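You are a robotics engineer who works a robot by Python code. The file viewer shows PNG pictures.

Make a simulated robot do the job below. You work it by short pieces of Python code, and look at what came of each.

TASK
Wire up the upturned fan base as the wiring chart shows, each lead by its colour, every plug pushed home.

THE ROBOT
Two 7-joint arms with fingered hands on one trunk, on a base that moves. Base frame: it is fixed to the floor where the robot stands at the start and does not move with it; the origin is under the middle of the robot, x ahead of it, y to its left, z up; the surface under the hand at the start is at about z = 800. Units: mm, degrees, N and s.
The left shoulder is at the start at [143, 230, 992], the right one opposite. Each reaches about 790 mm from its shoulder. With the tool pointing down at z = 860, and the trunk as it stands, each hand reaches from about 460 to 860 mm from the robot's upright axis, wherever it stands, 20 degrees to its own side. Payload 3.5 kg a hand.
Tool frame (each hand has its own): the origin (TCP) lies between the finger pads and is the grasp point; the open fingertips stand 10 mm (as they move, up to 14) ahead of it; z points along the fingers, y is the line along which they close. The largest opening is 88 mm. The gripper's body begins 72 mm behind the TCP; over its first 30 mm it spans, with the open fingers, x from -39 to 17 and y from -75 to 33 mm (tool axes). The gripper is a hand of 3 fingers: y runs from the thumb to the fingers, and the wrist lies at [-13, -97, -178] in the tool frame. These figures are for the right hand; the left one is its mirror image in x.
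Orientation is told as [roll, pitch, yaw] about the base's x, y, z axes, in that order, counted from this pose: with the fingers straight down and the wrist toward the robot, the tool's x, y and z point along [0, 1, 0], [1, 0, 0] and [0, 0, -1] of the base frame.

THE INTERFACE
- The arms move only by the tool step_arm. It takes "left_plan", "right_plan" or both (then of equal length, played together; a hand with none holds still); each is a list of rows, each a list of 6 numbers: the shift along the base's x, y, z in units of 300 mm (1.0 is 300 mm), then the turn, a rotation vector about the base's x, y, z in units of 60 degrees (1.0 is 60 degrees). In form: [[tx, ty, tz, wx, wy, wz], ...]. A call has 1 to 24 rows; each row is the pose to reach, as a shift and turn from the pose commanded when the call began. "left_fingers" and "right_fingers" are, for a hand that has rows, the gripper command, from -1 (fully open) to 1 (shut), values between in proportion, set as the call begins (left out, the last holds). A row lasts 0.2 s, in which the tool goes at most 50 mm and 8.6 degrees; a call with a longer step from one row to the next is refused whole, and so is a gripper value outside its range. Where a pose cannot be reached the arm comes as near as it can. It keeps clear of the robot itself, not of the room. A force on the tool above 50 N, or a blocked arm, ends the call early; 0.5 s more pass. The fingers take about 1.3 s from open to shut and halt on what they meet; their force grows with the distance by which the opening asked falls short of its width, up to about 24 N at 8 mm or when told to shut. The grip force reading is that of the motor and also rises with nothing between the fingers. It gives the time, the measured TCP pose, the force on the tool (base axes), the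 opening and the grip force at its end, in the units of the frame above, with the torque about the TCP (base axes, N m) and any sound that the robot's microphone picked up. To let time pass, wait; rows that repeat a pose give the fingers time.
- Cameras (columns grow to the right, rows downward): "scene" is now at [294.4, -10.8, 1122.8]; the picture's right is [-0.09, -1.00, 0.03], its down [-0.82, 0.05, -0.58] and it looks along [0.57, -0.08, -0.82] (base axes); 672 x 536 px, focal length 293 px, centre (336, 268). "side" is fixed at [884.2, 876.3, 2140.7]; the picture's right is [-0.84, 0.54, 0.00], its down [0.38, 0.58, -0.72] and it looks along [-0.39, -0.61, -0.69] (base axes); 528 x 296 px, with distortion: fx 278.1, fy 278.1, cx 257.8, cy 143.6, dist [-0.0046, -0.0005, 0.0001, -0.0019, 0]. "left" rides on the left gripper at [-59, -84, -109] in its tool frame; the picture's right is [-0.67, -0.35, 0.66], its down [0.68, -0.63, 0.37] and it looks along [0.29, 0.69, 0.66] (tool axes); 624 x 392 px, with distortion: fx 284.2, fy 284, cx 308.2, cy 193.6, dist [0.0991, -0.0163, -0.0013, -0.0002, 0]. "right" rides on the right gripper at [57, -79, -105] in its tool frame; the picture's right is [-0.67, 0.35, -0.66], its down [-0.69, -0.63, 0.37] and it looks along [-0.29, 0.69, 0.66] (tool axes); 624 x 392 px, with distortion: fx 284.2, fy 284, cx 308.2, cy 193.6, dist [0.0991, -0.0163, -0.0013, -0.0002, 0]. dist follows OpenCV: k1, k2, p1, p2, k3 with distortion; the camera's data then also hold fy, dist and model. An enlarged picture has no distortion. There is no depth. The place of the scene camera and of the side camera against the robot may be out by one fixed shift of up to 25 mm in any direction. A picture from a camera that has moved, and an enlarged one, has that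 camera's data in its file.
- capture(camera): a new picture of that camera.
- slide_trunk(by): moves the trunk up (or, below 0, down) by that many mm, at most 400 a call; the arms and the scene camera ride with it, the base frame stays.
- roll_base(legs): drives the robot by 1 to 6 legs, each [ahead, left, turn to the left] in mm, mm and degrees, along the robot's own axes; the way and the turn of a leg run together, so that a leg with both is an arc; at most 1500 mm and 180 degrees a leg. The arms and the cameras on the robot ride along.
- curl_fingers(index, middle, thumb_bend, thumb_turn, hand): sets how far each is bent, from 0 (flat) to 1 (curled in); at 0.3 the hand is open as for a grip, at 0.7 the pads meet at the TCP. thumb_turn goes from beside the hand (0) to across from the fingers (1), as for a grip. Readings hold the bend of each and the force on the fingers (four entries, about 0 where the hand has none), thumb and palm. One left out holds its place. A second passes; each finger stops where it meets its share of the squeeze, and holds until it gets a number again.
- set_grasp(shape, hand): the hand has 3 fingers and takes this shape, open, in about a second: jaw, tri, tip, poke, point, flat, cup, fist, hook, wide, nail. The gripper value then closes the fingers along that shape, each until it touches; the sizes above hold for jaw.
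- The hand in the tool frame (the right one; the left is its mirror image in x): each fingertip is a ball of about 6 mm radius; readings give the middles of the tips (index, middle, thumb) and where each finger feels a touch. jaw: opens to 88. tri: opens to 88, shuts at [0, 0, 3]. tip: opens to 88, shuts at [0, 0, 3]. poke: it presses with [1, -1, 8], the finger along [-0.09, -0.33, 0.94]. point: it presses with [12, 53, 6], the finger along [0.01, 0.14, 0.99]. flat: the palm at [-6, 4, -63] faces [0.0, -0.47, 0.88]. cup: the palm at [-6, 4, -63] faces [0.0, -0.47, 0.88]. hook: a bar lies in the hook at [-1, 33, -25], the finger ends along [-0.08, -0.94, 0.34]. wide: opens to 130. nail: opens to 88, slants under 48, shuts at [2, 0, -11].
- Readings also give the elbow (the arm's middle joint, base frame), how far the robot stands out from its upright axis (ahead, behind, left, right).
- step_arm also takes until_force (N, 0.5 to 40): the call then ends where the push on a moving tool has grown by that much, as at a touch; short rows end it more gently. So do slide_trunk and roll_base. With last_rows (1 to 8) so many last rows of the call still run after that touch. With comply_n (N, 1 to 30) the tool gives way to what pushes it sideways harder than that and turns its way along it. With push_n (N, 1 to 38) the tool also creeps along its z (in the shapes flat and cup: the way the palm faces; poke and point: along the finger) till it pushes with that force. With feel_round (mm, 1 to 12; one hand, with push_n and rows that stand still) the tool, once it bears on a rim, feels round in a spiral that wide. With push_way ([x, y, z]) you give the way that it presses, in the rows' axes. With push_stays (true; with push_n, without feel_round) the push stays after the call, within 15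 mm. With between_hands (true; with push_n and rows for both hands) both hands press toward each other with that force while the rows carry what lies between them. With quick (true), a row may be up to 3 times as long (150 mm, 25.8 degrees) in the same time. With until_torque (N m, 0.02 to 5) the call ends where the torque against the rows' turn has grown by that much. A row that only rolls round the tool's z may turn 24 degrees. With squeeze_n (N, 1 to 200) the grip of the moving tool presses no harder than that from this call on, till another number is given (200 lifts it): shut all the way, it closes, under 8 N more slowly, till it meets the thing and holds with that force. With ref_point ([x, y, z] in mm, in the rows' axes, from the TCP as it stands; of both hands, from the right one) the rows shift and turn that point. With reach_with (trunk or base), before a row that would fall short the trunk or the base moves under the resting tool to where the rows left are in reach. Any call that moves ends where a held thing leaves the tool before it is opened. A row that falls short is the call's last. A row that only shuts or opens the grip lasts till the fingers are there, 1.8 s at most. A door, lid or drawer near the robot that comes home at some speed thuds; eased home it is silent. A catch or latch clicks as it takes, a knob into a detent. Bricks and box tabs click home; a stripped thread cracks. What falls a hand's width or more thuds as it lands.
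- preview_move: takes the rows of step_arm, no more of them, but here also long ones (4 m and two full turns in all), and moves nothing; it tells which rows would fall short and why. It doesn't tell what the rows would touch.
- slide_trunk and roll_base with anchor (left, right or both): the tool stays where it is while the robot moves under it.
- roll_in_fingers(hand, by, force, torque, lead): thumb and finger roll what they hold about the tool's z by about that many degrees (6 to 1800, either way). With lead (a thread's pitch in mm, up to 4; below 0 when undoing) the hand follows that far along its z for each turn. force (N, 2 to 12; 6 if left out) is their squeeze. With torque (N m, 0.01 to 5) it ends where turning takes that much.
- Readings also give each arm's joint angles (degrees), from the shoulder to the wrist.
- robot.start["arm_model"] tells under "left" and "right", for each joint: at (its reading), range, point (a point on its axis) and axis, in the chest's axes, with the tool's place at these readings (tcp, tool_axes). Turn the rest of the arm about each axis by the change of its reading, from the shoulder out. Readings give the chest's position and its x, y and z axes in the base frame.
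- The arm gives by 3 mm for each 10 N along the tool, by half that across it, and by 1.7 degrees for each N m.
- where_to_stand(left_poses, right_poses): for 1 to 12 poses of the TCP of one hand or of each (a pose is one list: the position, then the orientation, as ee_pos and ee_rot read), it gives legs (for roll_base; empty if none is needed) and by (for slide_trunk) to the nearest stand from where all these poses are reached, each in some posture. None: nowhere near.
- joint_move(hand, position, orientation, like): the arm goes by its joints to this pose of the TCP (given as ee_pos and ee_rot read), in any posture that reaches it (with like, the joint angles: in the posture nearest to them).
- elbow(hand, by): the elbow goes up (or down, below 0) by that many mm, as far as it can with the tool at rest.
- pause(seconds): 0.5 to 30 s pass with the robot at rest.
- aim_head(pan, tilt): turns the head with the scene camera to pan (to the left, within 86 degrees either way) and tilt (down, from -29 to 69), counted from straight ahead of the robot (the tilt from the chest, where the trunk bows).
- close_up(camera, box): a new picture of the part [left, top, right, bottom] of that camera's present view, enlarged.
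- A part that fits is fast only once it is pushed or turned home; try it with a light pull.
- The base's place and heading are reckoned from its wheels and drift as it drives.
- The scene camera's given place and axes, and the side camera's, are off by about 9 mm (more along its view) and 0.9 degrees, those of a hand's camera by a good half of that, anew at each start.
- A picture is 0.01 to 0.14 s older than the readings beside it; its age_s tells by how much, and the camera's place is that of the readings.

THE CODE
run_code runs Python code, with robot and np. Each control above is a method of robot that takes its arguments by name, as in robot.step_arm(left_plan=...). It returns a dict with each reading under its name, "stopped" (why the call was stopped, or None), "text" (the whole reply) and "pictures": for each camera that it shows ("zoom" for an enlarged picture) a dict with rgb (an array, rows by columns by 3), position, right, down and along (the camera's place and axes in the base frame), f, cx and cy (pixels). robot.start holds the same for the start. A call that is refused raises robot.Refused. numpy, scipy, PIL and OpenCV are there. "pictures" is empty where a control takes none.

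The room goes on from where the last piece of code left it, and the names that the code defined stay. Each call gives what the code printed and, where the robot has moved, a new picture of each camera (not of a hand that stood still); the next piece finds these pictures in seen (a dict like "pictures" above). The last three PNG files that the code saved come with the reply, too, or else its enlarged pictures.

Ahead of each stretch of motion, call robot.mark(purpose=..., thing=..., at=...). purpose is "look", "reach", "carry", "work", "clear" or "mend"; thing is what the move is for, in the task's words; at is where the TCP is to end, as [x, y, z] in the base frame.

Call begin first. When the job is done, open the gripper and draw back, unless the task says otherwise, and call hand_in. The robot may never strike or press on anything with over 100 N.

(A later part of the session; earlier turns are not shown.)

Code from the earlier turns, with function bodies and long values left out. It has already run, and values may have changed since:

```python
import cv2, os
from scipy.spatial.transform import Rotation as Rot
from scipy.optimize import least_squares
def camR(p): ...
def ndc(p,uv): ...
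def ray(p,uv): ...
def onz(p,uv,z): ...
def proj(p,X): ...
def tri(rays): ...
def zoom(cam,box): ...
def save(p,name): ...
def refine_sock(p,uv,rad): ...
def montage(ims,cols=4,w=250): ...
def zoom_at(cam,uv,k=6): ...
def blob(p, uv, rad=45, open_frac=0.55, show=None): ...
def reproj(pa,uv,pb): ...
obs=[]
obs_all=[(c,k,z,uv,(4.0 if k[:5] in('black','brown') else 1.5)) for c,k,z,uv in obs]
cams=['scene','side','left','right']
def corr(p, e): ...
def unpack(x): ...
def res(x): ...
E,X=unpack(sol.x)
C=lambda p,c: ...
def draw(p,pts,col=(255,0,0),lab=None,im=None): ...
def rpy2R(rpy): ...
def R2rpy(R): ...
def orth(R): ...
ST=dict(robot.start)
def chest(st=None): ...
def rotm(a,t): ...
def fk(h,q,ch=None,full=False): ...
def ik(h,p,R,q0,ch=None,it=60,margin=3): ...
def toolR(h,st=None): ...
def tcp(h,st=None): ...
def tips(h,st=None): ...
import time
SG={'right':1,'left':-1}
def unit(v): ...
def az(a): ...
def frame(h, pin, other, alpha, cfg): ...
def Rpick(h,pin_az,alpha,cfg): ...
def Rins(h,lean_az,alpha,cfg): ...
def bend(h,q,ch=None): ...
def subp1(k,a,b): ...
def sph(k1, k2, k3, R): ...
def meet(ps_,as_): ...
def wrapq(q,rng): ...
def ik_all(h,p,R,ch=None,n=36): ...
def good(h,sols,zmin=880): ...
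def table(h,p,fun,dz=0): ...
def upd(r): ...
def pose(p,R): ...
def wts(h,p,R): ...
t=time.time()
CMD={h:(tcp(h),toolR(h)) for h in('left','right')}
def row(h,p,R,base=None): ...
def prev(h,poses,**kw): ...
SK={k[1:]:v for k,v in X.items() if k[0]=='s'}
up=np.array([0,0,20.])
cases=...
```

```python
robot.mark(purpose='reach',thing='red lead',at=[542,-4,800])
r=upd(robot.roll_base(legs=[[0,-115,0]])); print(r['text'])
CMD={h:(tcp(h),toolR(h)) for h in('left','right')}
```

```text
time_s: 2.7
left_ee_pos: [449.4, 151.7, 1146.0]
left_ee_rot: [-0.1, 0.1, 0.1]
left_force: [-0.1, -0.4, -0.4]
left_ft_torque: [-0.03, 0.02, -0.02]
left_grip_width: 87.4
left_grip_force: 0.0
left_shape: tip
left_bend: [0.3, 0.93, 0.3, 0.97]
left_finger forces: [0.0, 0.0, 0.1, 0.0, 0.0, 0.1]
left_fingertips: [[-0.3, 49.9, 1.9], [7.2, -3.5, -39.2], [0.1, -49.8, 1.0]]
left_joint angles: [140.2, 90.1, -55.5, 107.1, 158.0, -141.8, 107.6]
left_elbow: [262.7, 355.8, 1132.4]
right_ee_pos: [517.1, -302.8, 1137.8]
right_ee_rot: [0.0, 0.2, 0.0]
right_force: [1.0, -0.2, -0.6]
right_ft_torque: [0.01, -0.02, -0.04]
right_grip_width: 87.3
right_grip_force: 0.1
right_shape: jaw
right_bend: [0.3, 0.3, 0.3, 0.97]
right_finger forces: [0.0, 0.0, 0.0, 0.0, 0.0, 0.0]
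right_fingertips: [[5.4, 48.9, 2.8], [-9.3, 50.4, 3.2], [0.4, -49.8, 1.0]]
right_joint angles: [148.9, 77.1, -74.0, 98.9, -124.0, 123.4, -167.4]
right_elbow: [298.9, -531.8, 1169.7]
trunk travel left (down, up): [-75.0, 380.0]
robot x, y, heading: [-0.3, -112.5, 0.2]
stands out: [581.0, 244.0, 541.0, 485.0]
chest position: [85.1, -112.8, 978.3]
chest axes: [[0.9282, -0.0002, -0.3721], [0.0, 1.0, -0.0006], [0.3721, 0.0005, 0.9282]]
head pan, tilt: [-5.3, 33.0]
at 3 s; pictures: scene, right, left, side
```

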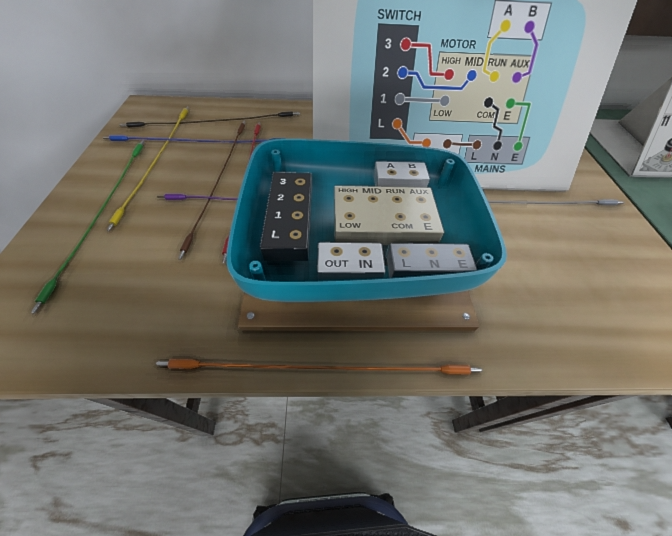

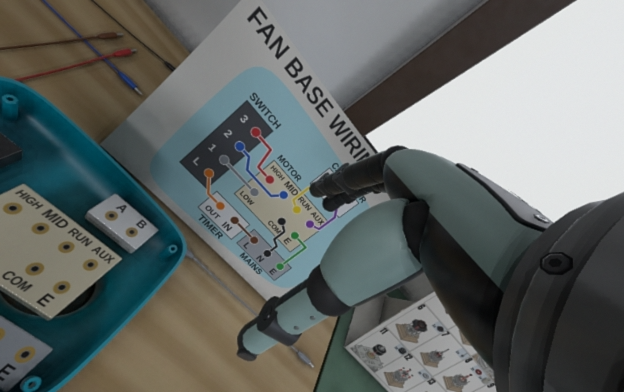

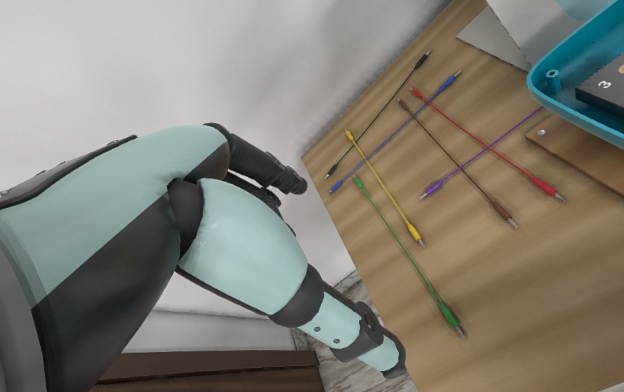

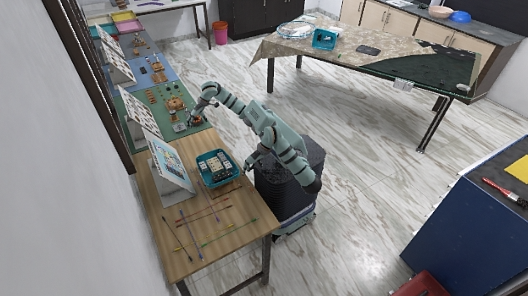

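```python
SIZE={'scene':(672,536),'side':(528,296),'left':(624,392),'right':(624,392)}
def meta(p): return {k:v for k,v in p.items() if k!='rgb'}
def cap(cam):
    return robot.capture(camera=cam)['pictures'][cam]
def rectify(p,c,half=10,s=10,ex=np.array([0,-1.,0]),ey=np.array([-1.,0,0])):
    n=2*half*s+1; g=(np.arange(n)-half*s)/s
    P=c+g[None,:,None]*ex+g[:,None,None]*ey
    cc=(P-p['position'])@camR(p); u=p['f']*cc[...,0]/cc[...,2]+p['cx']; v=p['f']*cc[...,1]/cc[...,2]+p['cy']
    return cv2.remap(p['rgb'],u.astype(np.float32),v.astype(np.float32),cv2.INTER_LINEAR,borderValue=(0,0,0))
_g=np.hypot(*np.mgrid[-68:69,-68:69])/10
RING=cv2.GaussianBlur(((_g<5.1)&(_g>2.3)).astype(np.float32),(0,0),2.5)
def find_sock(pc,c,half=12):
    im=rectify(pc,c,half).astype(np.float32); y=((im[...,0]+im[...,1])/2-im[...,2])/(im.mean(-1)+25)
    m=cv2.matchTemplate(y,RING,cv2.TM_CCOEFF_NORMED); j,i=np.unravel_index(np.argmax(m),m.shape)
    if not(0<i<m.shape[1]-1 and 0<j<m.shape[0]-1): return None,0,im
    di=(m[j,i+1]-m[j,i-1])/(2*(2*m[j,i]-m[j,i+1]-m[j,i-1])); dj=(m[j+1,i]-m[j-1,i])/(2*(2*m[j,i]-m[j+1,i]-m[j-1,i]))
    d=(np.array([i+di,j+dj])+68-half*10)/10
    return c+np.array([-d[1],-d[0],0]),float(m[j,i]),im
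def visible(p,Xp,cam,mg=8):
    if (np.array(Xp)-p['position'])@p['along']<30: return None
    cc=(np.array(Xp)-p['position'])@camR(p)
    if np.hypot(cc[0],cc[1])/cc[2]>1.45: return None
    u=proj(p,Xp)[0]; W,H=SIZE[cam]
    return u if mg<u[0]<W-mg and mg<u[1]<H-mg else None
OBS=[]; VIEWS=[]   # view: (camera, stance)
def newview(cam,stance): VIEWS.append((cam,stance)); return len(VIEWS)-1
v0={c:newview(c,0) for c in cams}
for c,k,z,uv,s in obs_all:
    if k[0]=='s':
        Xs,q,_=find_sock(C(z,c),X[k]); 
        if q<0.7: print('skip',c,k,q); continue
        uv=proj(C(z,c),Xs)[0]
    OBS.append((v0[c],k,meta(z),np.array(uv),s))
STANCE=1
def look_socks(cam,names=None,qmin=0.8,show=None,half=12,add=True):
    p=C(cap(cam),cam); v=newview(cam,STANCE) if add else None; out={}; zs_=[]
    for k in names or list(SK):
        u=visible(p,X['s'+k],cam)
        if u is None: continue
        z=None
        for zz in zs_:
            w=proj(C(zz,cam),X['s'+k])[0]; mg=half*zz['f']/np.linalg.norm(X['s'+k]-zz['position'])
            if mg<w[0]<zz['rgb'].shape[1]-mg and mg<w[1]<zz['rgb'].shape[0]-mg: z=zz;break
        if z is None: z=zoom_at(cam,u,6 if cam=='side' else 4); zs_.append(z)
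        Xs,q,im=find_sock(C(z,cam),X['s'+k],half)
        if show is not None: show.append(im.astype(np.uint8))
        if q>qmin:
            out[k]=(np.round(Xs-X['s'+k],2)[:2],round(q,2))
            if add: OBS.append((v,'s'+k,meta(z),proj(C(z,cam),Xs)[0],0.7))
    return v,out
sh=[]
for c in('scene','right','left'):
    v,o=look_socks(c,show=sh,half=16); print(c,v,o); v0[c+'1']=v
save(montage(sh,8,150),'a.png')
```

```text
skip side s3 0.6671943068504333
skip side s2 0.6469656229019165
skip side s1 0.6436054110527039
skip side sSL 0.5765382051467896
skip scene sHIGH 0.6265074610710144
skip scene sMID 0.6403675079345703
skip scene sRUN 0.6415285468101501
skip scene sAUX 0.6482142806053162
skip scene sLOW 0.627812922000885
skip scene sCOM 0.6532230973243713
skip scene sME 0.6595671772956848
scene 4 {'A': (array([-0.53,  2.38]), 0.84), 'B': (array([-0.46,  2.68]), 0.83), 'OUT': (array([-0.56,  2.55]), 0.82), 'IN': (array([-0.57,  2.5 ]), 0.82), 'L': (array([-0.56,  2.59]), 0.82), 'N': (array([-0.51,  2.44]), 0.81), 'E': (array([-0.52,  2.44]), 0.82)}
right 5 {'A': (array([-0.77,  1.86]), 0.83), 'B': (array([-0.73,  1.96]), 0.83), 'E': (array([-0.52,  1.64]), 0.8)}
left 6 {}
at 3 s; pictures: a.png
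```

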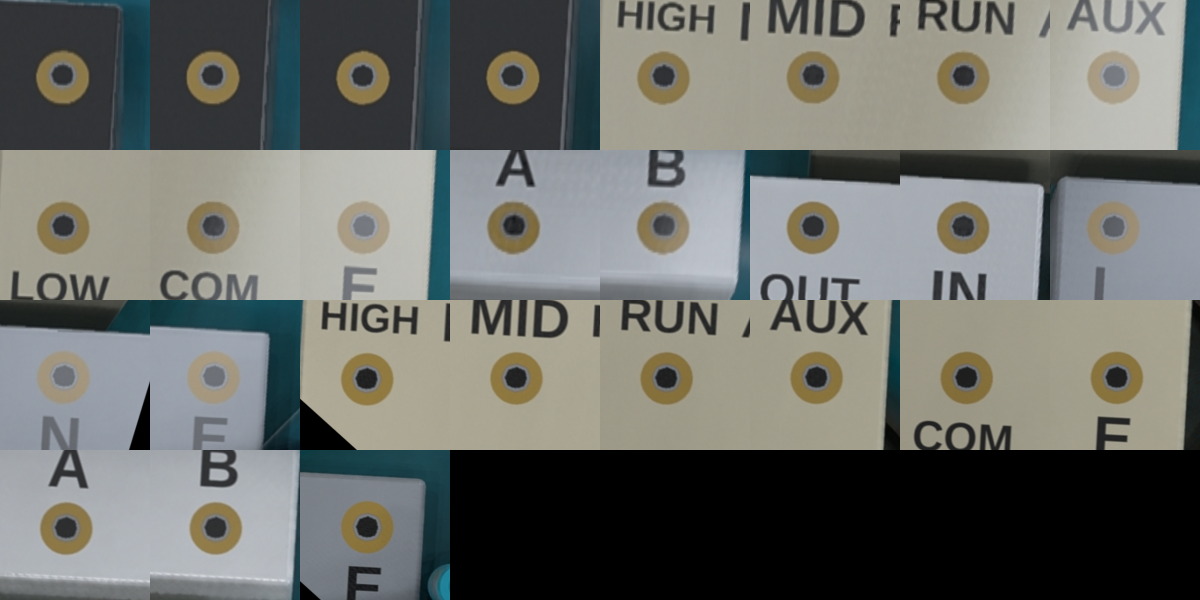

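```python
_g=np.hypot(*np.mgrid[-68:69,-68:69])/10
RING=cv2.GaussianBlur(((_g<5.55)&(_g>3.05)).astype(np.float32),(0,0),2.0)
OBS=[]; VIEWS=[]; v0={c:newview(c,0) for c in cams}
qs=[]
for c,k,z,uv,s in obs_all:
    if k[0]=='s':
        Xs,q,_=find_sock(C(z,c),X[k]); qs.append(round(q,2))
        if q<0.65: continue
        uv=proj(C(z,c),Xs)[0]
    OBS.append((v0[c],k,meta(z),np.array(uv),s))
print(qs)
X['grey_r']=np.array([603,-598,797.]); X['grey_l']=np.array([622,-307,797.])
def look_plugs(cam,v,names,show=None):
    p=C(cap(cam),cam)
    for k in names:
        u=visible(p,X[k],cam,4)
        if u is None: continue
        z=zoom_at(cam,u); w=proj(C(z,cam),X[k])[0]; rad=int(max(25,13*z['f']/((X[k]-z['position'])@z['along'])))
        uv=blob(z,w,rad,show=show); OBS.append((v,k,meta(z),uv,max(1.5,0.4*rad/13)*(3 if k[:4] in('blac','brow','grey') else 1)))
sh=[]
for c,names in(('scene',['orange_l','orange_r','green_n','green_f','yellow_n','yellow_f','brown_n','brown_f','red_f','purple_l','blue_l','black_l','black_r','grey_r']),('right',['red_f','blue_r','brown_f','grey_r','grey_l']),('left',['green_n','green_f','yellow_n','yellow_f','brown_n','brown_f','red_f','red_n','purple_l','blue_l','blue_r','black_l','black_r'])):
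    v,o=look_socks(c,qmin=0.7); print(c,v,[b[1] for b in o.values()]); look_plugs(c,v,names,sh)
save(montage(sh,8,150),'a.png')
```

```text
[0.91, 0.73, 0.91, 0.92, 0.72, 0.91, 0.93, 0.69, 0.92, 0.94, 0.63, 0.93, 0.86, 0.89, 0.95, 0.88, 0.88, 0.94, 0.88, 0.88, 0.94, 0.88, 0.87, 0.94, 0.88, 0.89, 0.95, 0.9, 0.87, 0.95, 0.9, 0.88, 0.95, 0.95, 0.79, 0.95, 0.94, 0.8, 0.95, 0.97, 0.78, 0.98, 0.97, 0.81, 0.98, 0.97, 0.73, 0.98, 0.96, 0.76, 0.96, 0.71]
scene 4 [0.94, 0.95, 0.95, 0.96, 0.93, 0.93, 0.93, 0.89, 0.94, 0.91, 0.9, 0.96, 0.94, 0.98, 0.99, 0.98, 0.98, 0.98]
right 5 [0.97, 0.97, 0.97, 0.97, 0.97, 0.97, 0.99, 0.99, 0.99]
left 6 []
at 3 s; pictures: a.png
```

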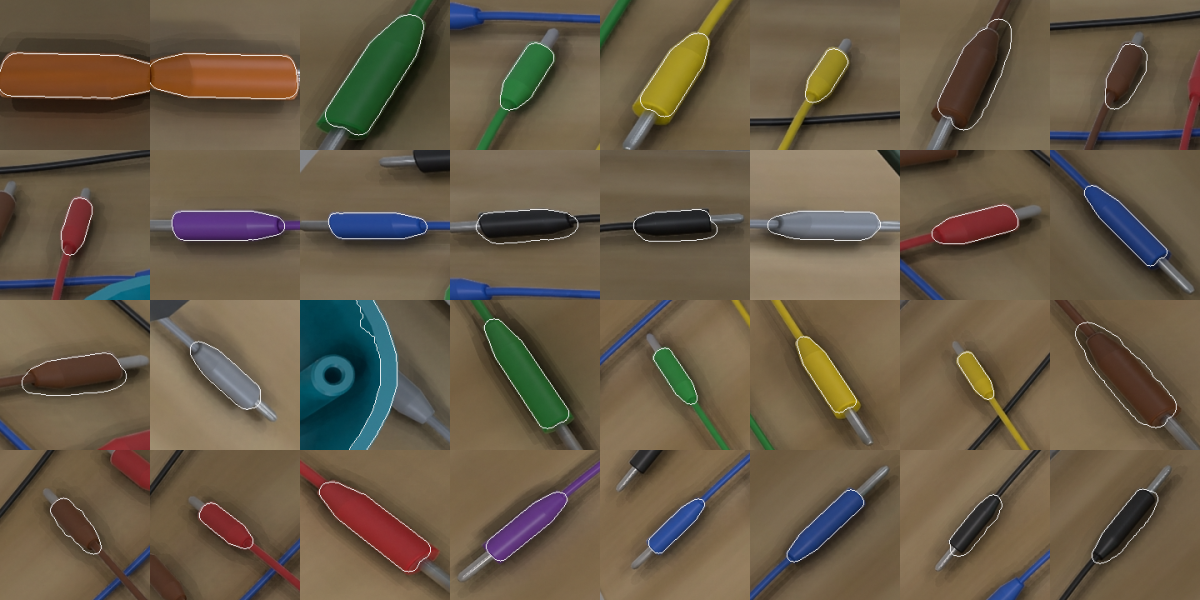

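```python
OBS=[o for o in OBS if o[1]!='grey_l']
from scipy.sparse import lil_matrix
SHIFT=np.zeros(3); STOFF={0:np.zeros(3)}
def C(p,c,E_=None,sh=None):
    q=corr(p,(E_ or E)[c])
    if c in('scene','side'): q['position']=q['position']+(SHIFT if sh is None else sh)
    return q
EXTRA=[]  # extra residual functions f(E,sh,X,zt,zs)->list
def bundle(verbose=True):
    global E,SHIFT,SK,ZT,ZS,COV
    keys=sorted({o[1] for o in OBS if o[1][0]!='@'}); nv=len(VIEWS); sts=sorted({s for c,s in VIEWS if s!=STANCE})
    ki={k:i for i,k in enumerate(keys)}
    vi=np.array([o[0] for o in OBS]); ci=np.array([cams.index(VIEWS[o[0]][0]) for o in OBS]); st=np.array([VIEWS[o[0]][1] for o in OBS])
    Rs=np.array([camR(o[2]) for o in OBS]); Ps=np.array([o[2]['position'] for o in OBS],float)
    nd=np.array([ndc(o[2],o[3])[0] for o in OBS]); w=np.array([o[2]['f']/o[4] for o in OBS])
    fi=np.array([ki.get(o[1],0) for o in OBS]); iss=np.array([k[0]=='s' for k in keys]); fixed=np.array([o[1][0]=='@' for o in OBS])
    Xf=np.array([X[o[1]] if o[1][0]=='@' else np.zeros(3) for o in OBS])
    n0=29; n1=n0+3*len(sts); n2=n1+2*len(keys)
    def un(x):
        Ea=x[:24].reshape(4,6); sh=x[24:27]; XY=x[n1:n2].reshape(-1,2); Xa=np.c_[XY,np.where(iss,x[28],x[27])]
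        return Ea,sh,x[n0:n1].reshape(-1,3),Xa,x[n2:].reshape(-1,6)
    def f(x):
        Ea,sh,So,Xa,V=un(x); Xo=Xa[fi].copy()
        for j,s in enumerate(sts):
            m=(st==s)&(ci!=1); a=np.radians(So[j,2]); d=Xo[m,:2]
            Xo[m,:2]=d@np.array([[np.cos(a),np.sin(a)],[-np.sin(a),np.cos(a)]])+So[j,:2]
        Xo[fixed]=Xf[fixed]
        e=Ea[ci]+V[vi]; pos=Ps+np.einsum('nij,nj->ni',Rs,e[:,:3])+sh*(ci<2)[:,None]
        R=Rs@Rot.from_rotvec(np.radians(e[:,3:])).as_matrix(); c=np.einsum('nji,nj->ni',R,Xo-pos)
        r=(c[:,:2]/c[:,2:]-nd)*w[:,None]
        pri=np.r_[(Ea[:2]/[5,5,9,.6,.6,.6]).ravel(),(Ea[2:]/[3,3,6,.35,.35,.35]).ravel(),sh/10,(So/[3,3,0.3]).ravel(),(V/[.3,.3,.3,.05,.05,.05]).ravel()]
        ex=[v for g in EXTRA for v in g(x[27],x[28],{k:Xa[i] for k,i in ki.items()})]
        return np.r_[r.ravel(),pri,ex]
    x0=np.r_[np.concatenate([E[c] for c in cams]),SHIFT,X['red_n'][2],X['s3'][2],np.concatenate([STOFF.get(s,np.zeros(3)) for s in sts]+[np.zeros(0)]),np.concatenate([X[k][:2] for k in keys]),np.zeros(6*nv)]
    s=least_squares(f,x0,loss='soft_l1',f_scale=2,x_scale='jac',max_nfev=30)
    Ea,sh,So,Xa,V=un(s.x); E={c:Ea[i].copy() for i,c in enumerate(cams)}; SHIFT=sh.copy(); ZT,ZS=s.x[27:29]
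    for j,t in enumerate(sts): STOFF[t]=So[j].copy()
    for k,i in ki.items(): X[k]=Xa[i].copy()
    SK={k[1:]:v for k,v in X.items() if k[0]=='s'}
    COV=np.linalg.inv(s.jac.T@s.jac); sd_=np.sqrt(np.diag(COV)); r=s.fun[:2*len(OBS)].reshape(-1,2)
    if verbose:
        print('rms',r.std().round(2),'n',len(OBS),'worst',[(VIEWS[OBS[i][0]][0],OBS[i][0],OBS[i][1],round(float(np.hypot(*r[i])),1)) for i in np.argsort(-np.hypot(*r.T))[:4]])
        for i,c in enumerate(cams): print(c,E[c],'+-',sd_[6*i:6*i+6])
        print('shift',SHIFT,'stance',STOFF,'zplug %.1f +- %.1f zsock %.1f +- %.1f'%(ZT,sd_[27],ZS,sd_[28]),'view rms',V.std(0))
        print('HIGH',SK['HIGH'],'+-',sd_[n1+2*ki['sHIGH']:][:2],'pitch',np.linalg.norm(SK['HIGH']-SK['AUX'])/3)
t=time.time(); bundle(); print(time.time()-t)
for k in X:
    if k[0]!='s': print(k,X[k])
```

```text
rms 0.4 n 157 worst [('left', 2, 'brown_f', 2.2), ('left', 2, 'purple_l', 2.1), ('scene', 0, 'brown_n', 1.9), ('scene', 4, 'brown_n', 1.7)]
scene [-1.38  4.85 -5.17 -0.12 -0.46 -0.67] +- [4.31 4.97 6.41 0.08 0.14 0.17]
side [-3.28  1.84  2.83  0.09 -0.25  0.2 ] +- [4.81 4.6  8.5  0.2  0.21 0.22]
left [ 0.96  0.67 10.04  0.01 -0.14  0.05] +- [2.48 2.51 5.08 0.18 0.18 0.17]
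right [  2.67  -0.78 -12.3    0.02   0.29  -0.25] +- [2.69 2.46 5.16 0.16 0.17 0.16]
shift [ -5.65   2.22 -16.71] stance {0: array([ 0.87, -1.24, -0.02])} zplug 799.8 +- 5.5 zsock 895.1 +- 5.1 view rms [0.12 0.02 0.12 0.02 0.03 0.03]
HIGH [ 520.25 -156.95  895.15] +- [4.23 2.49] pitch 26.020908978219044
1.288783311843872
black_l [842.75 208.47 799.81]
black_r [878.53 -70.74 799.81]
blue_l [797.83 222.81 799.81]
blue_r [786.12 -58.79 799.81]
brown_f [825.58  11.66 799.81]
brown_n [548.28  51.23 799.81]
green_f [760.71 179.88 799.81]
green_n [479.48 196.25 799.81]
orange_l [384.08  19.68 799.81]
orange_r [ 361.12 -262.01  799.81]
purple_l [639.18  87.89 799.81]
purple_r [ 625.44 -193.72  799.81]
red_f [822.53 -18.6  799.81]
red_n [540.57  -2.55 799.81]
yellow_f [881.7  129.42 799.81]
yellow_n [601.36 158.65 799.81]
grey_r [ 605.06 -589.76  799.81]
grey_l [ 622. -307.  797.]
at 3 s; pictures: none, as the robot has not moved
```

```python
from scipy.spatial.transform import Slerp
def cur(h): return tcp(h),toolR(h)
def row(h,p,R,base=None):
    p0,R0_=base or cur(h)
    return [float(v) for v in (*((np.array(p)-p0)/300),*(Rot.from_matrix(R@R0_.T).as_rotvec(degrees=True)/60))]
def prev(h,poses,**kw):
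    r=robot.preview_move(**{h+'_plan':[row(h,p,R) for p,R in poses]},**kw); return r['text'].split('\n'+h+' fingertips')[0]
def show_sols(h,p,R,ch=None):
    so=[o for o in ik_all(h,p,R,ch,18) if o[2][2]>860]
    for o in sorted(so,key=lambda o:(np.sign(o[0][5]),o[2][2])): print(np.round(o[0]),round(o[1]),np.round(o[2]))
Rp=Rpick('left',177,43,'B'); Ri=Rins('left',150,43,'B')
show_sols('left',X['red_n'],Rp); print(); show_sols('left',SK['3']+up,Ri); print(); show_sols('left',[540,0,1170],Ri)
print(ST['left_joint angles'])
print(prev('left',[([560,30,900],Rp),(X['red_n'],Rp),([540,0,900],Rp),([520,0,1170],Ri),(SK['3']+up,Ri)]))
```

```text
[ 113.   44. -109.   54. -153. -114.  -20.] 11 [ 433.  191. 1005.]
[ 121.   39. -130.   54. -136. -113.  -30.] 17 [ 436.  166. 1032.]
[  80.   30.  -24.   54. -151.  164.   74.] 0 [413. 174. 870.]
[  85.   38.  -43.   54. -115.  141.   90.] 23 [419. 196. 899.]
[ 93.  43. -64.  54. -90. 127.  93.] 37 [424. 207. 934.]
[103.  45. -86.  54. -68. 119.  91.] 45 [429. 206. 971.]
[ 113.   44. -109.   54.  -48.  114.   85.] 38 [ 433.  191. 1005.]
[ 121.   39. -130.   54.  -31.  113.   76.] 17 [ 436.  166. 1032.]

[ 75.  41. -22. 113. 110. -91. -37.] 31 [396. 233. 874.]
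[ 85.  55. -39. 113. 112. -70. -44.] 31 [394. 276. 940.]
[102.  65. -62. 113. 119. -50. -53.] 31 [ 384.  294. 1017.]
[-53. 146.  87. 113. 135. -32. -71.] 1 [ 369.  286. 1094.]
[127.  68. -93. 113. 135. -32. -71.] 29 [ 369.  286. 1094.]
[ 165.   52. -144.  113. -126.  -28. -156.] 3 [ 327.  197. 1215.]
[  75.   41.  -22.  113. -124.   91.   89.] 31 [396. 233. 874.]
[  85.   55.  -39.  113. -106.   70.   98.] 31 [394. 276. 940.]
[102.  65. -62. 113. -87.  50. 101.] 31 [ 384.  294. 1017.]
[-53. 146.  87. 113. -61.  32.  93.] 1 [ 369.  286. 1094.]
[127.  68. -93. 113. -61.  32.  93.] 31 [ 369.  286. 1094.]
[ 150.   63. -122.  113.  -12.   21.   57.] 20 [ 349.  252. 1163.]
[ 165.   52. -144.  113.   39.   28.   10.] 3 [ 327.  197. 1215.]

[ 108.   39.    4.   85.  154. -150.    0.] 10 [ 432.  186. 1032.]
[ 110.   52.  -12.   85.  149. -124.  -20.] 15 [ 410.  239. 1052.]
[ 116.   64.  -31.   85.  153. -106.  -35.] 11 [ 378.  279. 1085.]
[-49. 141. 122.  85. 163. -91. -50.] 1 [ 339.  301. 1126.]
[131.  73. -58.  85. 163. -91. -50.] 1 [ 339.  301. 1126.]
[ 108.   39.    4.   85. -150.  150.   57.] 14 [ 432.  186. 1032.]
[ 110.   52.  -12.   85. -118.  124.   73.] 40 [ 410.  239. 1052.]
[116.  64. -31.  85. -93. 106.  78.] 54 [ 378.  279. 1085.]
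[-49. 141. 122.  85. -71.  91.  76.] 6 [ 339.  301. 1126.]
[131.  73. -58.  85. -71.  91.  76.] 39 [ 339.  301. 1126.]
[-25. 138.  87.  85. -49.  81.  68.] 9 [ 298.  302. 1171.]
[155.  76. -93.  85. -49.  81.  68.] 15 [ 298.  302. 1171.]
[ -2. 143.  52.  85. -27.  76.  55.] 4 [ 260.  282. 1215.]
[140.2, 90.1, -55.5, 107.1, 158.0, -141.8, 107.6]
left hand would fall short: row 1, 2, 3, 4 (row 1: joint 5 at its end (1 is at the shoulder); short by 106.0 mm and 37.0 degrees; another posture of the arm reaches the last pose; with reach_with the robot looks for a place from which the rows are in reach)
at 3 s; pictures: scene, side
```

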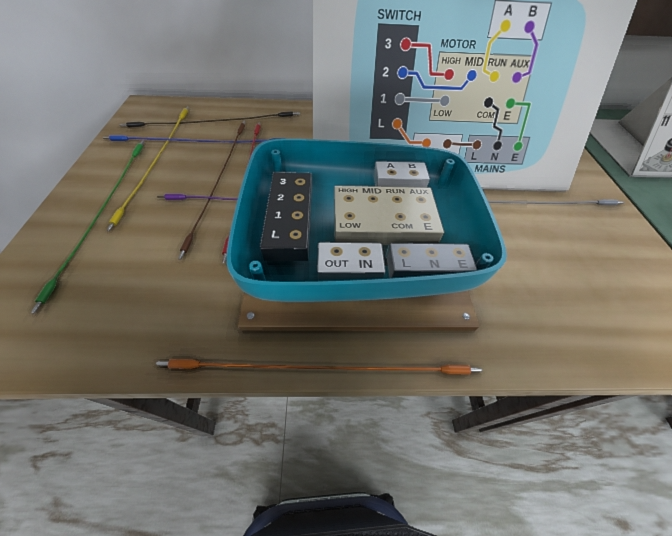

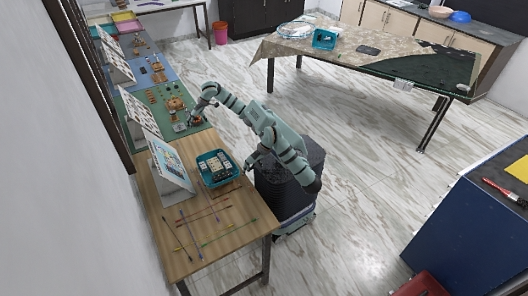

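```python
def brief(r,hs=('left','right')):
    s=f"t={r['time_s']} stopped={r['stopped']}"
    for h in hs: s+=f"\n{h}: pos {r[h+'_ee_pos']} rot {r[h+'_ee_rot']} F {r[h+'_force']} T {r[h+'_ft_torque']} w {r[h+'_grip_width']} gf {r[h+'_grip_force']} tips {r[h+'_fingertips']} ff {r[h+'_finger forces']}\n   q {r[h+'_joint angles']} elbow {r[h+'_elbow']}"
    known=('time_s','left_','right_','trunk travel','robot x','stands out','chest','head pan')
    ex=[l for l in r['text'].split('\n') if l and not any(l.startswith(k) and k.rstrip('_')+'' and (l.split(':')[0] in robot.start) for k in known)]
    print(s+('\n  >> '+' | '.join(ex) if ex else ''))
robot.mark(purpose='reach',thing='red lead',at=[541,-3,801])
r=upd(robot.joint_move(hand='left',position=[555,15,985],orientation=[float(v) for v in R2rpy(Rp)],like=[110,45,-70,60,-70,125,90])); brief(r,['left'])
```

```text
t=8.4 stopped=None
left: pos [554.7, 15.4, 984.7] rot [-47.1, 0.0, -93.0] F [-0.7, -0.8, 0.1] T [0.03, -0.02, 0.0] w 87.9 gf 0.1 tips [[-0.3, 49.9, 1.9], [7.2, -3.5, -39.2], [0.1, -49.8, 1.0]] ff [0.0, 0.1, 0.0, 0.0, 0.0, 0.0]
   q [123.0, 48.7, -89.6, 48.0, -72.8, 144.2, 85.7] elbow [424.6, 202.5, 1066.1]
at 8 s; pictures: scene, left, side
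```

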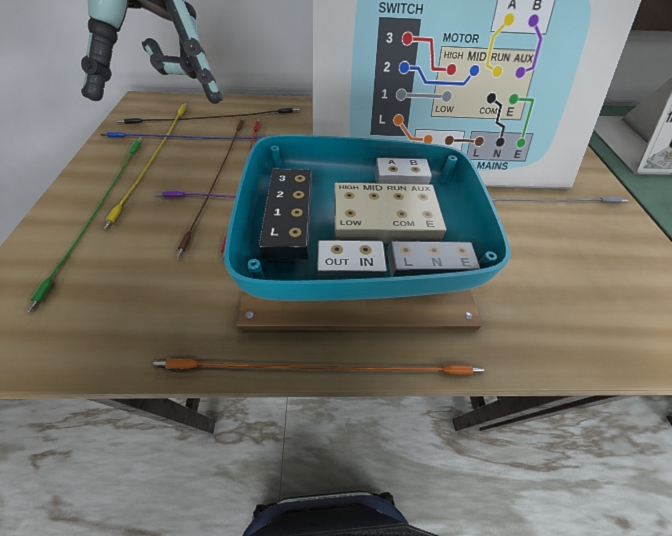

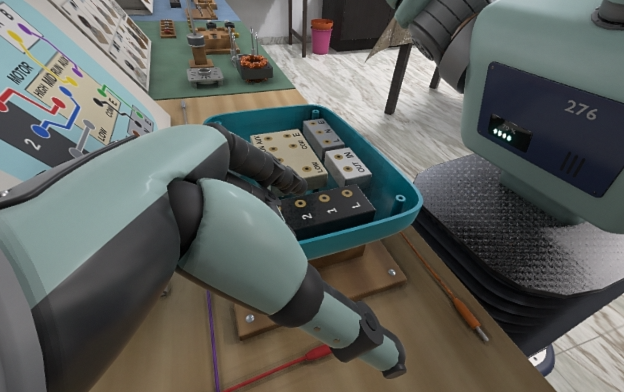

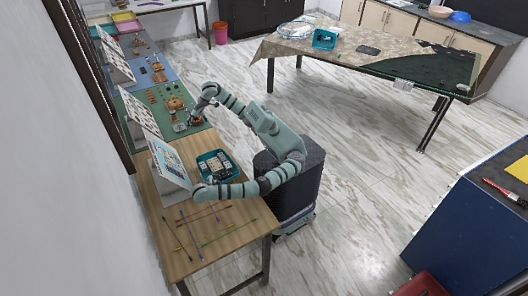

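```python
sh=[]
v,o=look_socks('left',qmin=0.8); print(o); look_plugs('left',v,['orange_l'],sh)
v,o=look_socks('scene',qmin=0.8); print(o); look_plugs('scene',v,['orange_l','orange_r','green_n','green_f','yellow_n','yellow_f','purple_l','blue_l','grey_r'],sh)
bundle(); print(X['red_n'], ST['chest position'], ST['chest axes'], ST['trunk travel left (down, up)'])
def circ(p,pts,rad,col=(255,0,0),im=None):
    im=p['rgb'].copy() if im is None else im
    for P_ in np.reshape(pts,(-1,3)):
        u=proj(p,P_)[0]; d=(P_-p['position'])@p['along']
        if d>5 and np.all(np.abs(u)<5000): cv2.circle(im,(int(u[0]*8),int(u[1]*8)),int(8*rad*p['f']/d),col,1,cv2.LINE_AA,3)
    return im
z=C(zoom('scene',[70,0,240,135]),'scene'); save(circ(z,tips('left'),6),'a.png')
z=C(zoom('left',[160,130,460,392]),'left'); save(circ(z,tips('left'),6),'b.png')
```

```text
{}
{'3': (array([-0.11, -0.23]), 0.95), '2': (array([-0.12, -0.22]), 0.95), '1': (array([-0.11, -0.23]), 0.96), 'SL': (array([-0.11, -0.2 ]), 0.97), 'HIGH': (array([-0.16, -0.2 ]), 0.94), 'MID': (array([-0.17, -0.19]), 0.94), 'RUN': (array([-0.2 , -0.15]), 0.93), 'AUX': (array([-0.21, -0.13]), 0.9), 'LOW': (array([-0.14, -0.2 ]), 0.94), 'COM': (array([-0.18, -0.13]), 0.9), 'ME': (array([-0.2 , -0.13]), 0.9), 'A': (array([-0.23, -0.18]), 0.96), 'B': (array([-0.26, -0.14]), 0.94), 'OUT': (array([-0.11, -0.2 ]), 0.98), 'IN': (array([-0.14, -0.19]), 0.98), 'L': (array([-0.15, -0.16]), 0.98), 'N': (array([-0.15, -0.14]), 0.98), 'E': (array([-0.2 , -0.09]), 0.98)}
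rms 0.38 n 185 worst [('left', 2, 'purple_l', 2.3), ('left', 2, 'brown_f', 2.2), ('scene', 0, 'brown_n', 1.9), ('scene', 4, 'brown_n', 1.7)]
scene [-2.18  4.99 -6.75 -0.12 -0.45 -0.63] +- [4.36 4.96 6.23 0.07 0.13 0.17]
side [-3.34  1.7   3.27  0.11 -0.21  0.23] +- [4.81 4.57 8.14 0.2  0.21 0.22]
left [-2.19  2.64  7.34  0.02 -0.18  0.1 ] +- [1.51 2.32 1.53 0.18 0.17 0.17]
right [  1.89  -2.73 -16.69  -0.01   0.27  -0.2 ] +- [2.49 1.74 1.57 0.16 0.17 0.16]
shift [ -6.7    4.73 -14.64] stance {0: array([ 0.81, -1.14, -0.02])} zplug 803.4 +- 3.4 zsock 898.5 +- 3.1 view rms [0.12 0.03 0.11 0.02 0.03 0.02]
HIGH [ 518.02 -153.7   898.5 ] +- [1.42 1.42] pitch 25.999353263173393
[538.38   0.59 803.36] [87.6, -112.8, 975.0] [[0.926, 0.0002, -0.3775], [-0.0002, 1.0, 0.0001], [0.3775, -0.0001, 0.926]] [-75.0, 380.0]
at 8 s; pictures: a.png, b.png
```

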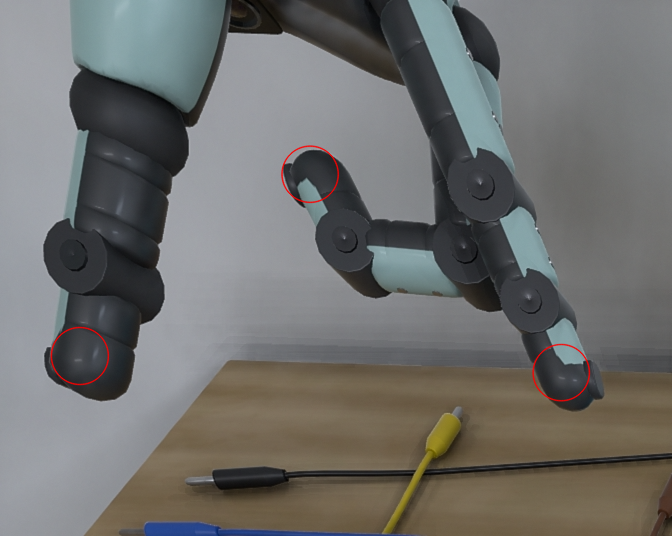

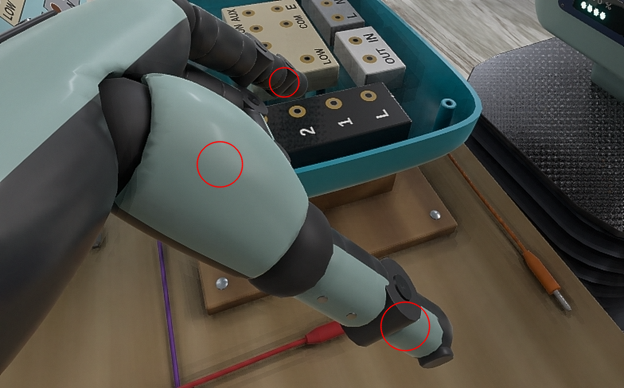

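```python
sh=[]
v,o=look_socks('left',qmin=0.8,show=sh,half=16); print(o)
bundle(); print(X['red_n'])
save(montage(sh,9,130),'c.png')
z=C(zoom('scene',[70,0,240,135]),'scene'); save(circ(z,tips('left'),6),'a.png')
```

```text
{'2': (array([-5.17,  1.21]), 0.93), '1': (array([-5.44,  1.26]), 0.94), 'SL': (array([-5.77,  1.27]), 0.94), 'RUN': (array([-5.17,  0.37]), 0.93), 'AUX': (array([-5.18,  0.2 ]), 0.92), 'LOW': (array([-5.46,  0.81]), 0.93), 'COM': (array([-5.42,  0.4 ]), 0.93), 'ME': (array([-5.43,  0.24]), 0.92), 'OUT': (array([-5.9,  1. ]), 0.96), 'IN': (array([-5.85,  0.81]), 0.97), 'L': (array([-5.83,  0.47]), 0.95), 'N': (array([-5.79,  0.28]), 0.94), 'E': (array([-5.82,  0.11]), 0.93)}
rms 0.44 n 198 worst [('left', 7, 'orange_l', 3.6), ('left', 2, 'purple_l', 2.8), ('left', 2, 'brown_f', 2.2), ('scene', 0, 'brown_n', 1.8)]
scene [-2.    6.16 -5.2  -0.08 -0.41 -0.65] +- [4.34 5.13 6.06 0.06 0.1  0.1 ]
side [-3.18  1.25 -0.66  0.06 -0.2   0.25] +- [4.74 4.51 7.89 0.19 0.2  0.17]
left [-5.4   2.95  6.35 -0.07 -0.05  0.06] +- [1.4  2.32 1.34 0.09 0.13 0.1 ]
right [  0.81  -3.48 -18.98   0.01   0.43  -0.23] +- [2.45 1.35 1.15 0.12 0.14 0.11]
shift [ -7.71   6.47 -12.06] stance {0: array([ 0.88, -1.19, -0.04])} zplug 803.2 +- 3.2 zsock 899.1 +- 2.9 view rms [0.37 0.05 0.13 0.02 0.06 0.03]
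HIGH [ 517.42 -152.46  899.07] +- [1.11 1.25] pitch 26.04421838069381
[538.29   1.87 803.22]
at 8 s; pictures: c.png, a.png
```

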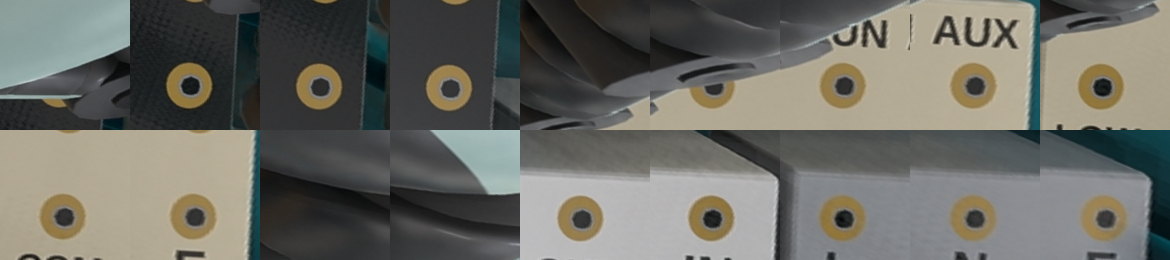

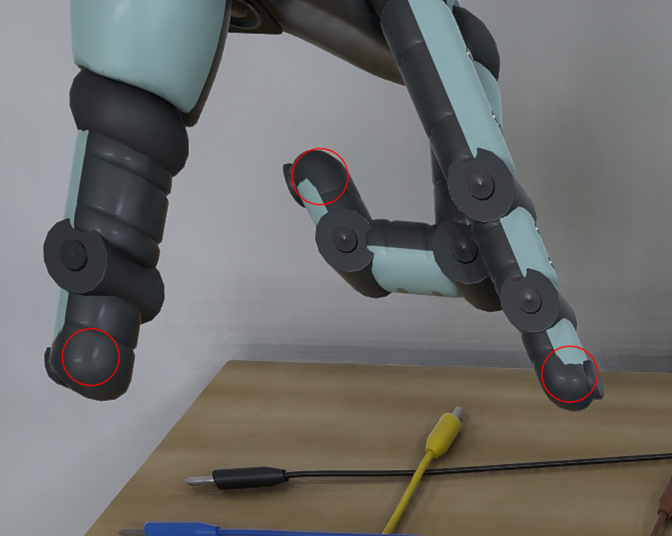

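```python
p=C(cap('scene'),'scene')
z=C(zoom_at('scene',proj(p,X['orange_l'])[0]),'scene')
im=rectify(z,X['orange_l'],half=35,s=12)[260:580]
for i in range(0,71,5): cv2.line(im,(i*12,0),(i*12,15 if i%10 else 30),(255,255,255),1)
save(im,'a.png')
o=[o for o in obs if o[0]=='scene' and o[1]=='red_n'][0]
z0=C(o[2],'scene'); c=X['red_n']+[*STOFF[0][:2],0]
save(rectify(z0,c,half=35,s=8),'b.png')
print(z['position'],X['orange_l'])
```

```text
[ 281.66 -114.44 1106.91] [381.56  24.41 803.22]
at 8 s; pictures: a.png, b.png
```

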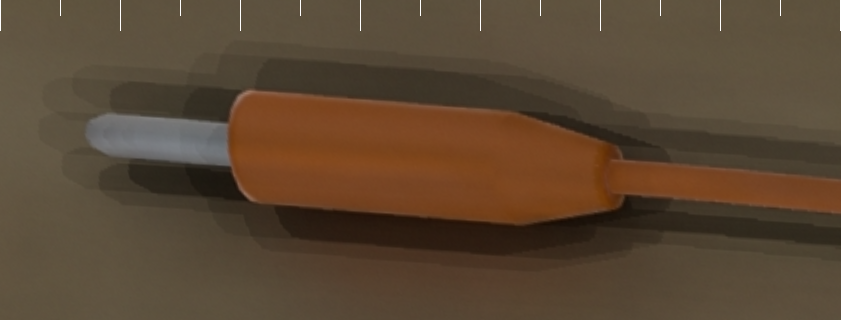

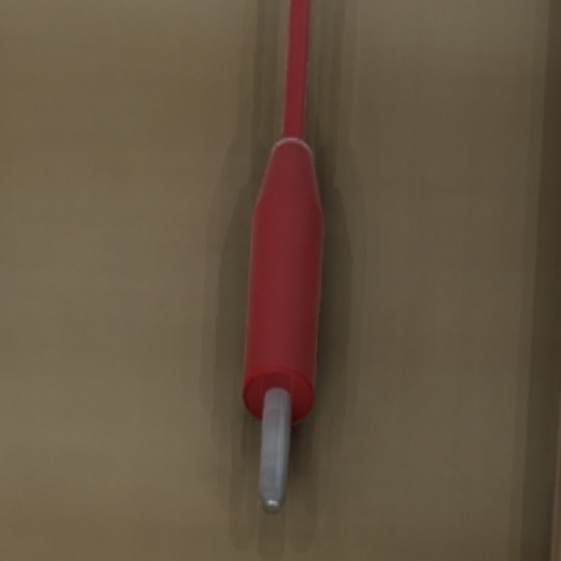

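```python
from scipy.interpolate import make_interp_spline
def dense(h,way,start=None,blend=0.35):
    # polyline through poses with rounded corners -> dense list of (p,R) and a cost per piece
    W=[start or cur(h)]+[(np.array(p,float),R) for p,R in way]; P=[];Q=[]
    def lerp(a,b,t): return a[0]+(b[0]-a[0])*t, Rot.from_rotvec(Rot.from_matrix(b[1]@a[1].T).as_rotvec()*t).as_matrix()@a[1]
    def L(a,b): return max(np.linalg.norm(a[0]-b[0]),np.degrees(Rot.from_matrix(b[1]@a[1].T).magnitude())*5,1e-6)
    out=[]; last=W[0]
    for i in range(1,len(W)):
        if i<len(W)-1:
            d=blend*min(L(W[i-1],W[i]),L(W[i],W[i+1])); a=lerp(W[i],W[i-1],d/L(W[i-1],W[i])); b=lerp(W[i],W[i+1],d/L(W[i],W[i+1]))
            out+=[lerp(last,a,t) for t in np.linspace(0,1,30)]+[lerp(lerp(a,W[i],t),lerp(W[i],b,t),t) for t in np.linspace(0,1,20)]; last=b
        else: out+=[lerp(last,W[i],t) for t in np.linspace(0,1,30)]
    s=np.r_[0,np.cumsum([L(a,b) for a,b in zip(out[:-1],out[1:])])]
    def at(u):
        x=u*s[-1]; j=int(np.clip(np.searchsorted(s,x)-1,0,len(s)-2)); return lerp(out[j],out[j+1],float(np.clip((x-s[j])/(s[j+1]-s[j]),0,1)))
    return at,s[-1]
def ease(n,k=0.5):
    t=np.arange(1,n+1)/n; return (1-k)*t+k*(3*t*t-2*t**3)
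def gval(w): return float(np.clip(1-w/44,-1,1))
def plan(left=None,right=None,speed=32,n=None,k=0.5):
    D={h:dense(h,w) for h,w in(('left',left),('right',right)) if w}
    Lm=max(d[1] for d in D.values()); n=n or max(2,int(np.ceil(Lm/speed)))
    while Lm/n*(1+k/2)>42: n+=1
    return {h:[d[0](u) for u in ease(n,k)] for h,d in D.items()}
def check(P):
    n=len(next(iter(P.values()))); idx=np.unique(np.linspace(0,n-1,min(n,24)).round().astype(int))
    t=robot.preview_move(**{h+'_plan':[row(h,*v[i]) for i in idx] for h,v in P.items()})['text']
    return ' | '.join(l for l in t.split('\n') if 'fingertips' not in l)
def run(P,lf=None,rf=None,hold=0,force=False,quiet=False,**kw):
    P={h:list(v)+[v[-1]]*hold for h,v in P.items()}
    c=check(P)
    if 'every row is in reach' not in c:
        print('PREVIEW:',c)
        if not force: raise RuntimeError('not in reach')
    n=len(next(iter(P.values()))); parts=int(np.ceil(n/24)); 
    for idx in np.array_split(np.arange(n),parts):
        a={h+'_plan':[row(h,*v[i]) for i in idx] for h,v in P.items()}
        if lf is not None: a['left_fingers']=lf
        if rf is not None: a['right_fingers']=rf
        r=upd(robot.step_arm(**a,**kw))
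        if r['stopped']: break
    if not quiet: brief(r,list(P))
    return r
def go(left=None,right=None,speed=32,n=None,k=0.5,**kw): return run(plan(left,right,speed,n,k),**kw)
pin=az(176.8); Rp=Rpick('left',176.8,43,'B'); G=X['red_n']-pin*1.8
r=go(left=[(G+[0,8,90]-Rp[:,2]*6,Rp),(G+[0,2,32]-Rp[:,2]*6,Rp)],speed=24,lf=gval(22))
z=C(zoom('left',[180,130,440,360]),'left'); save(circ(z,[G,G+pin*30],2,(0,255,0),im=circ(z,tips('left'),6)),'a.png')
```

```text
t=11.0 stopped=None
left: pos [545.9, 3.1, 840.4] rot [-47.1, 0.0, -93.0] F [-0.7, 0.3, 1.1] T [-0.01, 0.0, -0.01] w 23.4 gf 0.0 tips [[-1.0, 17.0, 3.1], [7.2, -3.5, -39.2], [0.1, -17.4, 2.3]] ff [0.0, 0.0, 0.0, 0.0, 0.0, 0.1]
   q [107.7, 48.7, -85.9, 59.1, -66.3, 120.1, 94.7] elbow [432.3, 220.9, 992.0]
  >> left joints allow a turn about the tool's z of: [20.0, -60.0]
at 11 s; pictures: scene, left, side, a.png
```

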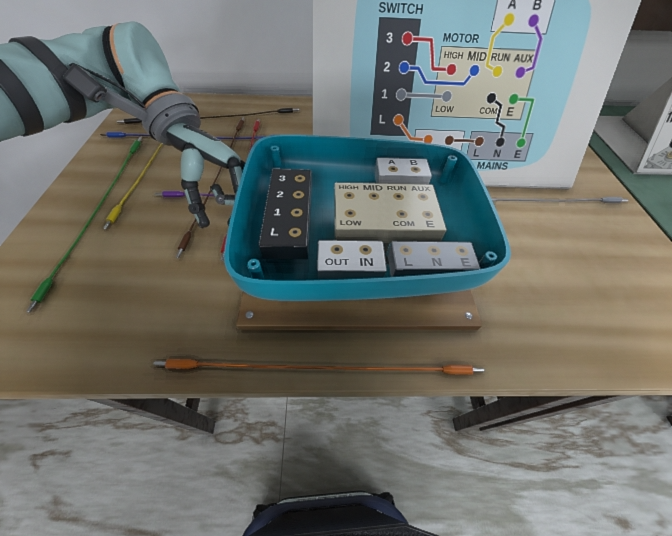

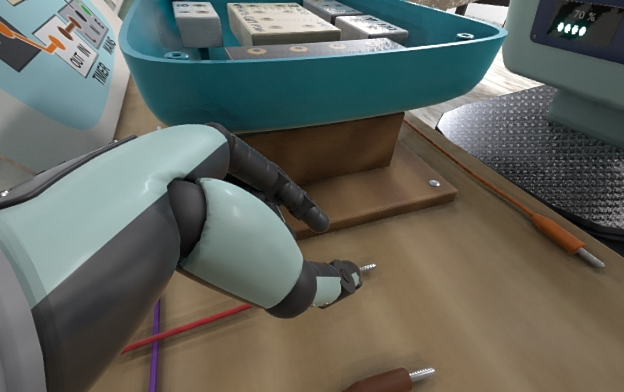

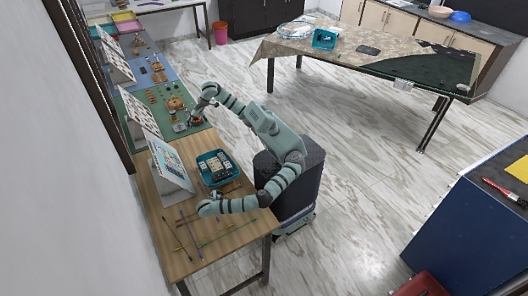

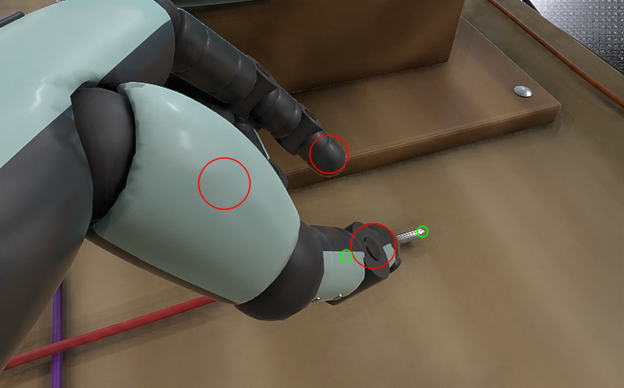

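```python
PC=np.array([0,0,2.9])
def line(h,p_end,R,steps):
    # poses from the present one to p_end, then on along the same way; steps: distances left to p_end (negative: beyond)
    p0,R0_=cur(h); d=unit(p_end-p0); return [(p_end-d*s,R) for s in steps]
Pt=G+[0,0,1.5]-Rp@PC
P={'left':[(Pt+[0,0,s],Rp) for s in[27,20,14,9,6,4.5,3,2,1,0,-1,-2,-3,-4,-5,-6]]}
P['left'][0]=(P['left'][0][0]+0.5*(tcp('left')-Pt)*[1,1,0],Rp)
r=run(P,until_force=2.5)
print('pinch centre',tcp('left')+toolR('left')@PC,'aim',G, tips('left'))
z=C(zoom('left',[220,160,420,320]),'left'); save(circ(z,[G,G+pin*30],2,(0,255,0),im=circ(z,tips('left'),6)),'a.png')
```

```text
t=13.7 stopped=stopped in row 10 (left hand): the force on the tool changed by as much as was asked; the commanded pose now lies on the row's line, as far along as the tool got
left: pos [541.3, 0.6, 809.9] rot [-47.1, 0.0, -93.1] F [0.0, 0.5, 0.7] T [0.0, -0.03, 0.0] w 24.6 gf 0.1 tips [[-1.0, 17.0, 3.1], [7.2, -3.5, -39.2], [-0.1, -18.0, 1.7]] ff [0.0, 0.0, 0.1, 0.0, 0.7, 0.1]
   q [104.6, 48.1, -85.8, 60.1, -66.0, 116.4, 95.1] elbow [430.8, 222.5, 974.1]
  >> left_touch: [-, -, [5.2, -18.9, 8.8]] | left joints allow a turn about the tool's z of: [20.0, -60.0] | stopped in row 10 (left hand): the force on the tool changed by as much as was asked; the commanded pose now lies on the row's line, as far along as the tool got
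pinch centre [539.18   0.71 807.93] aim [540.08   1.77 803.22] [[537.43 -16.22 808.52]
 [575.06   2.28 831.31]
 [540.96  18.64 808.82]]
at 14 s; pictures: scene, left, side, a.png
```

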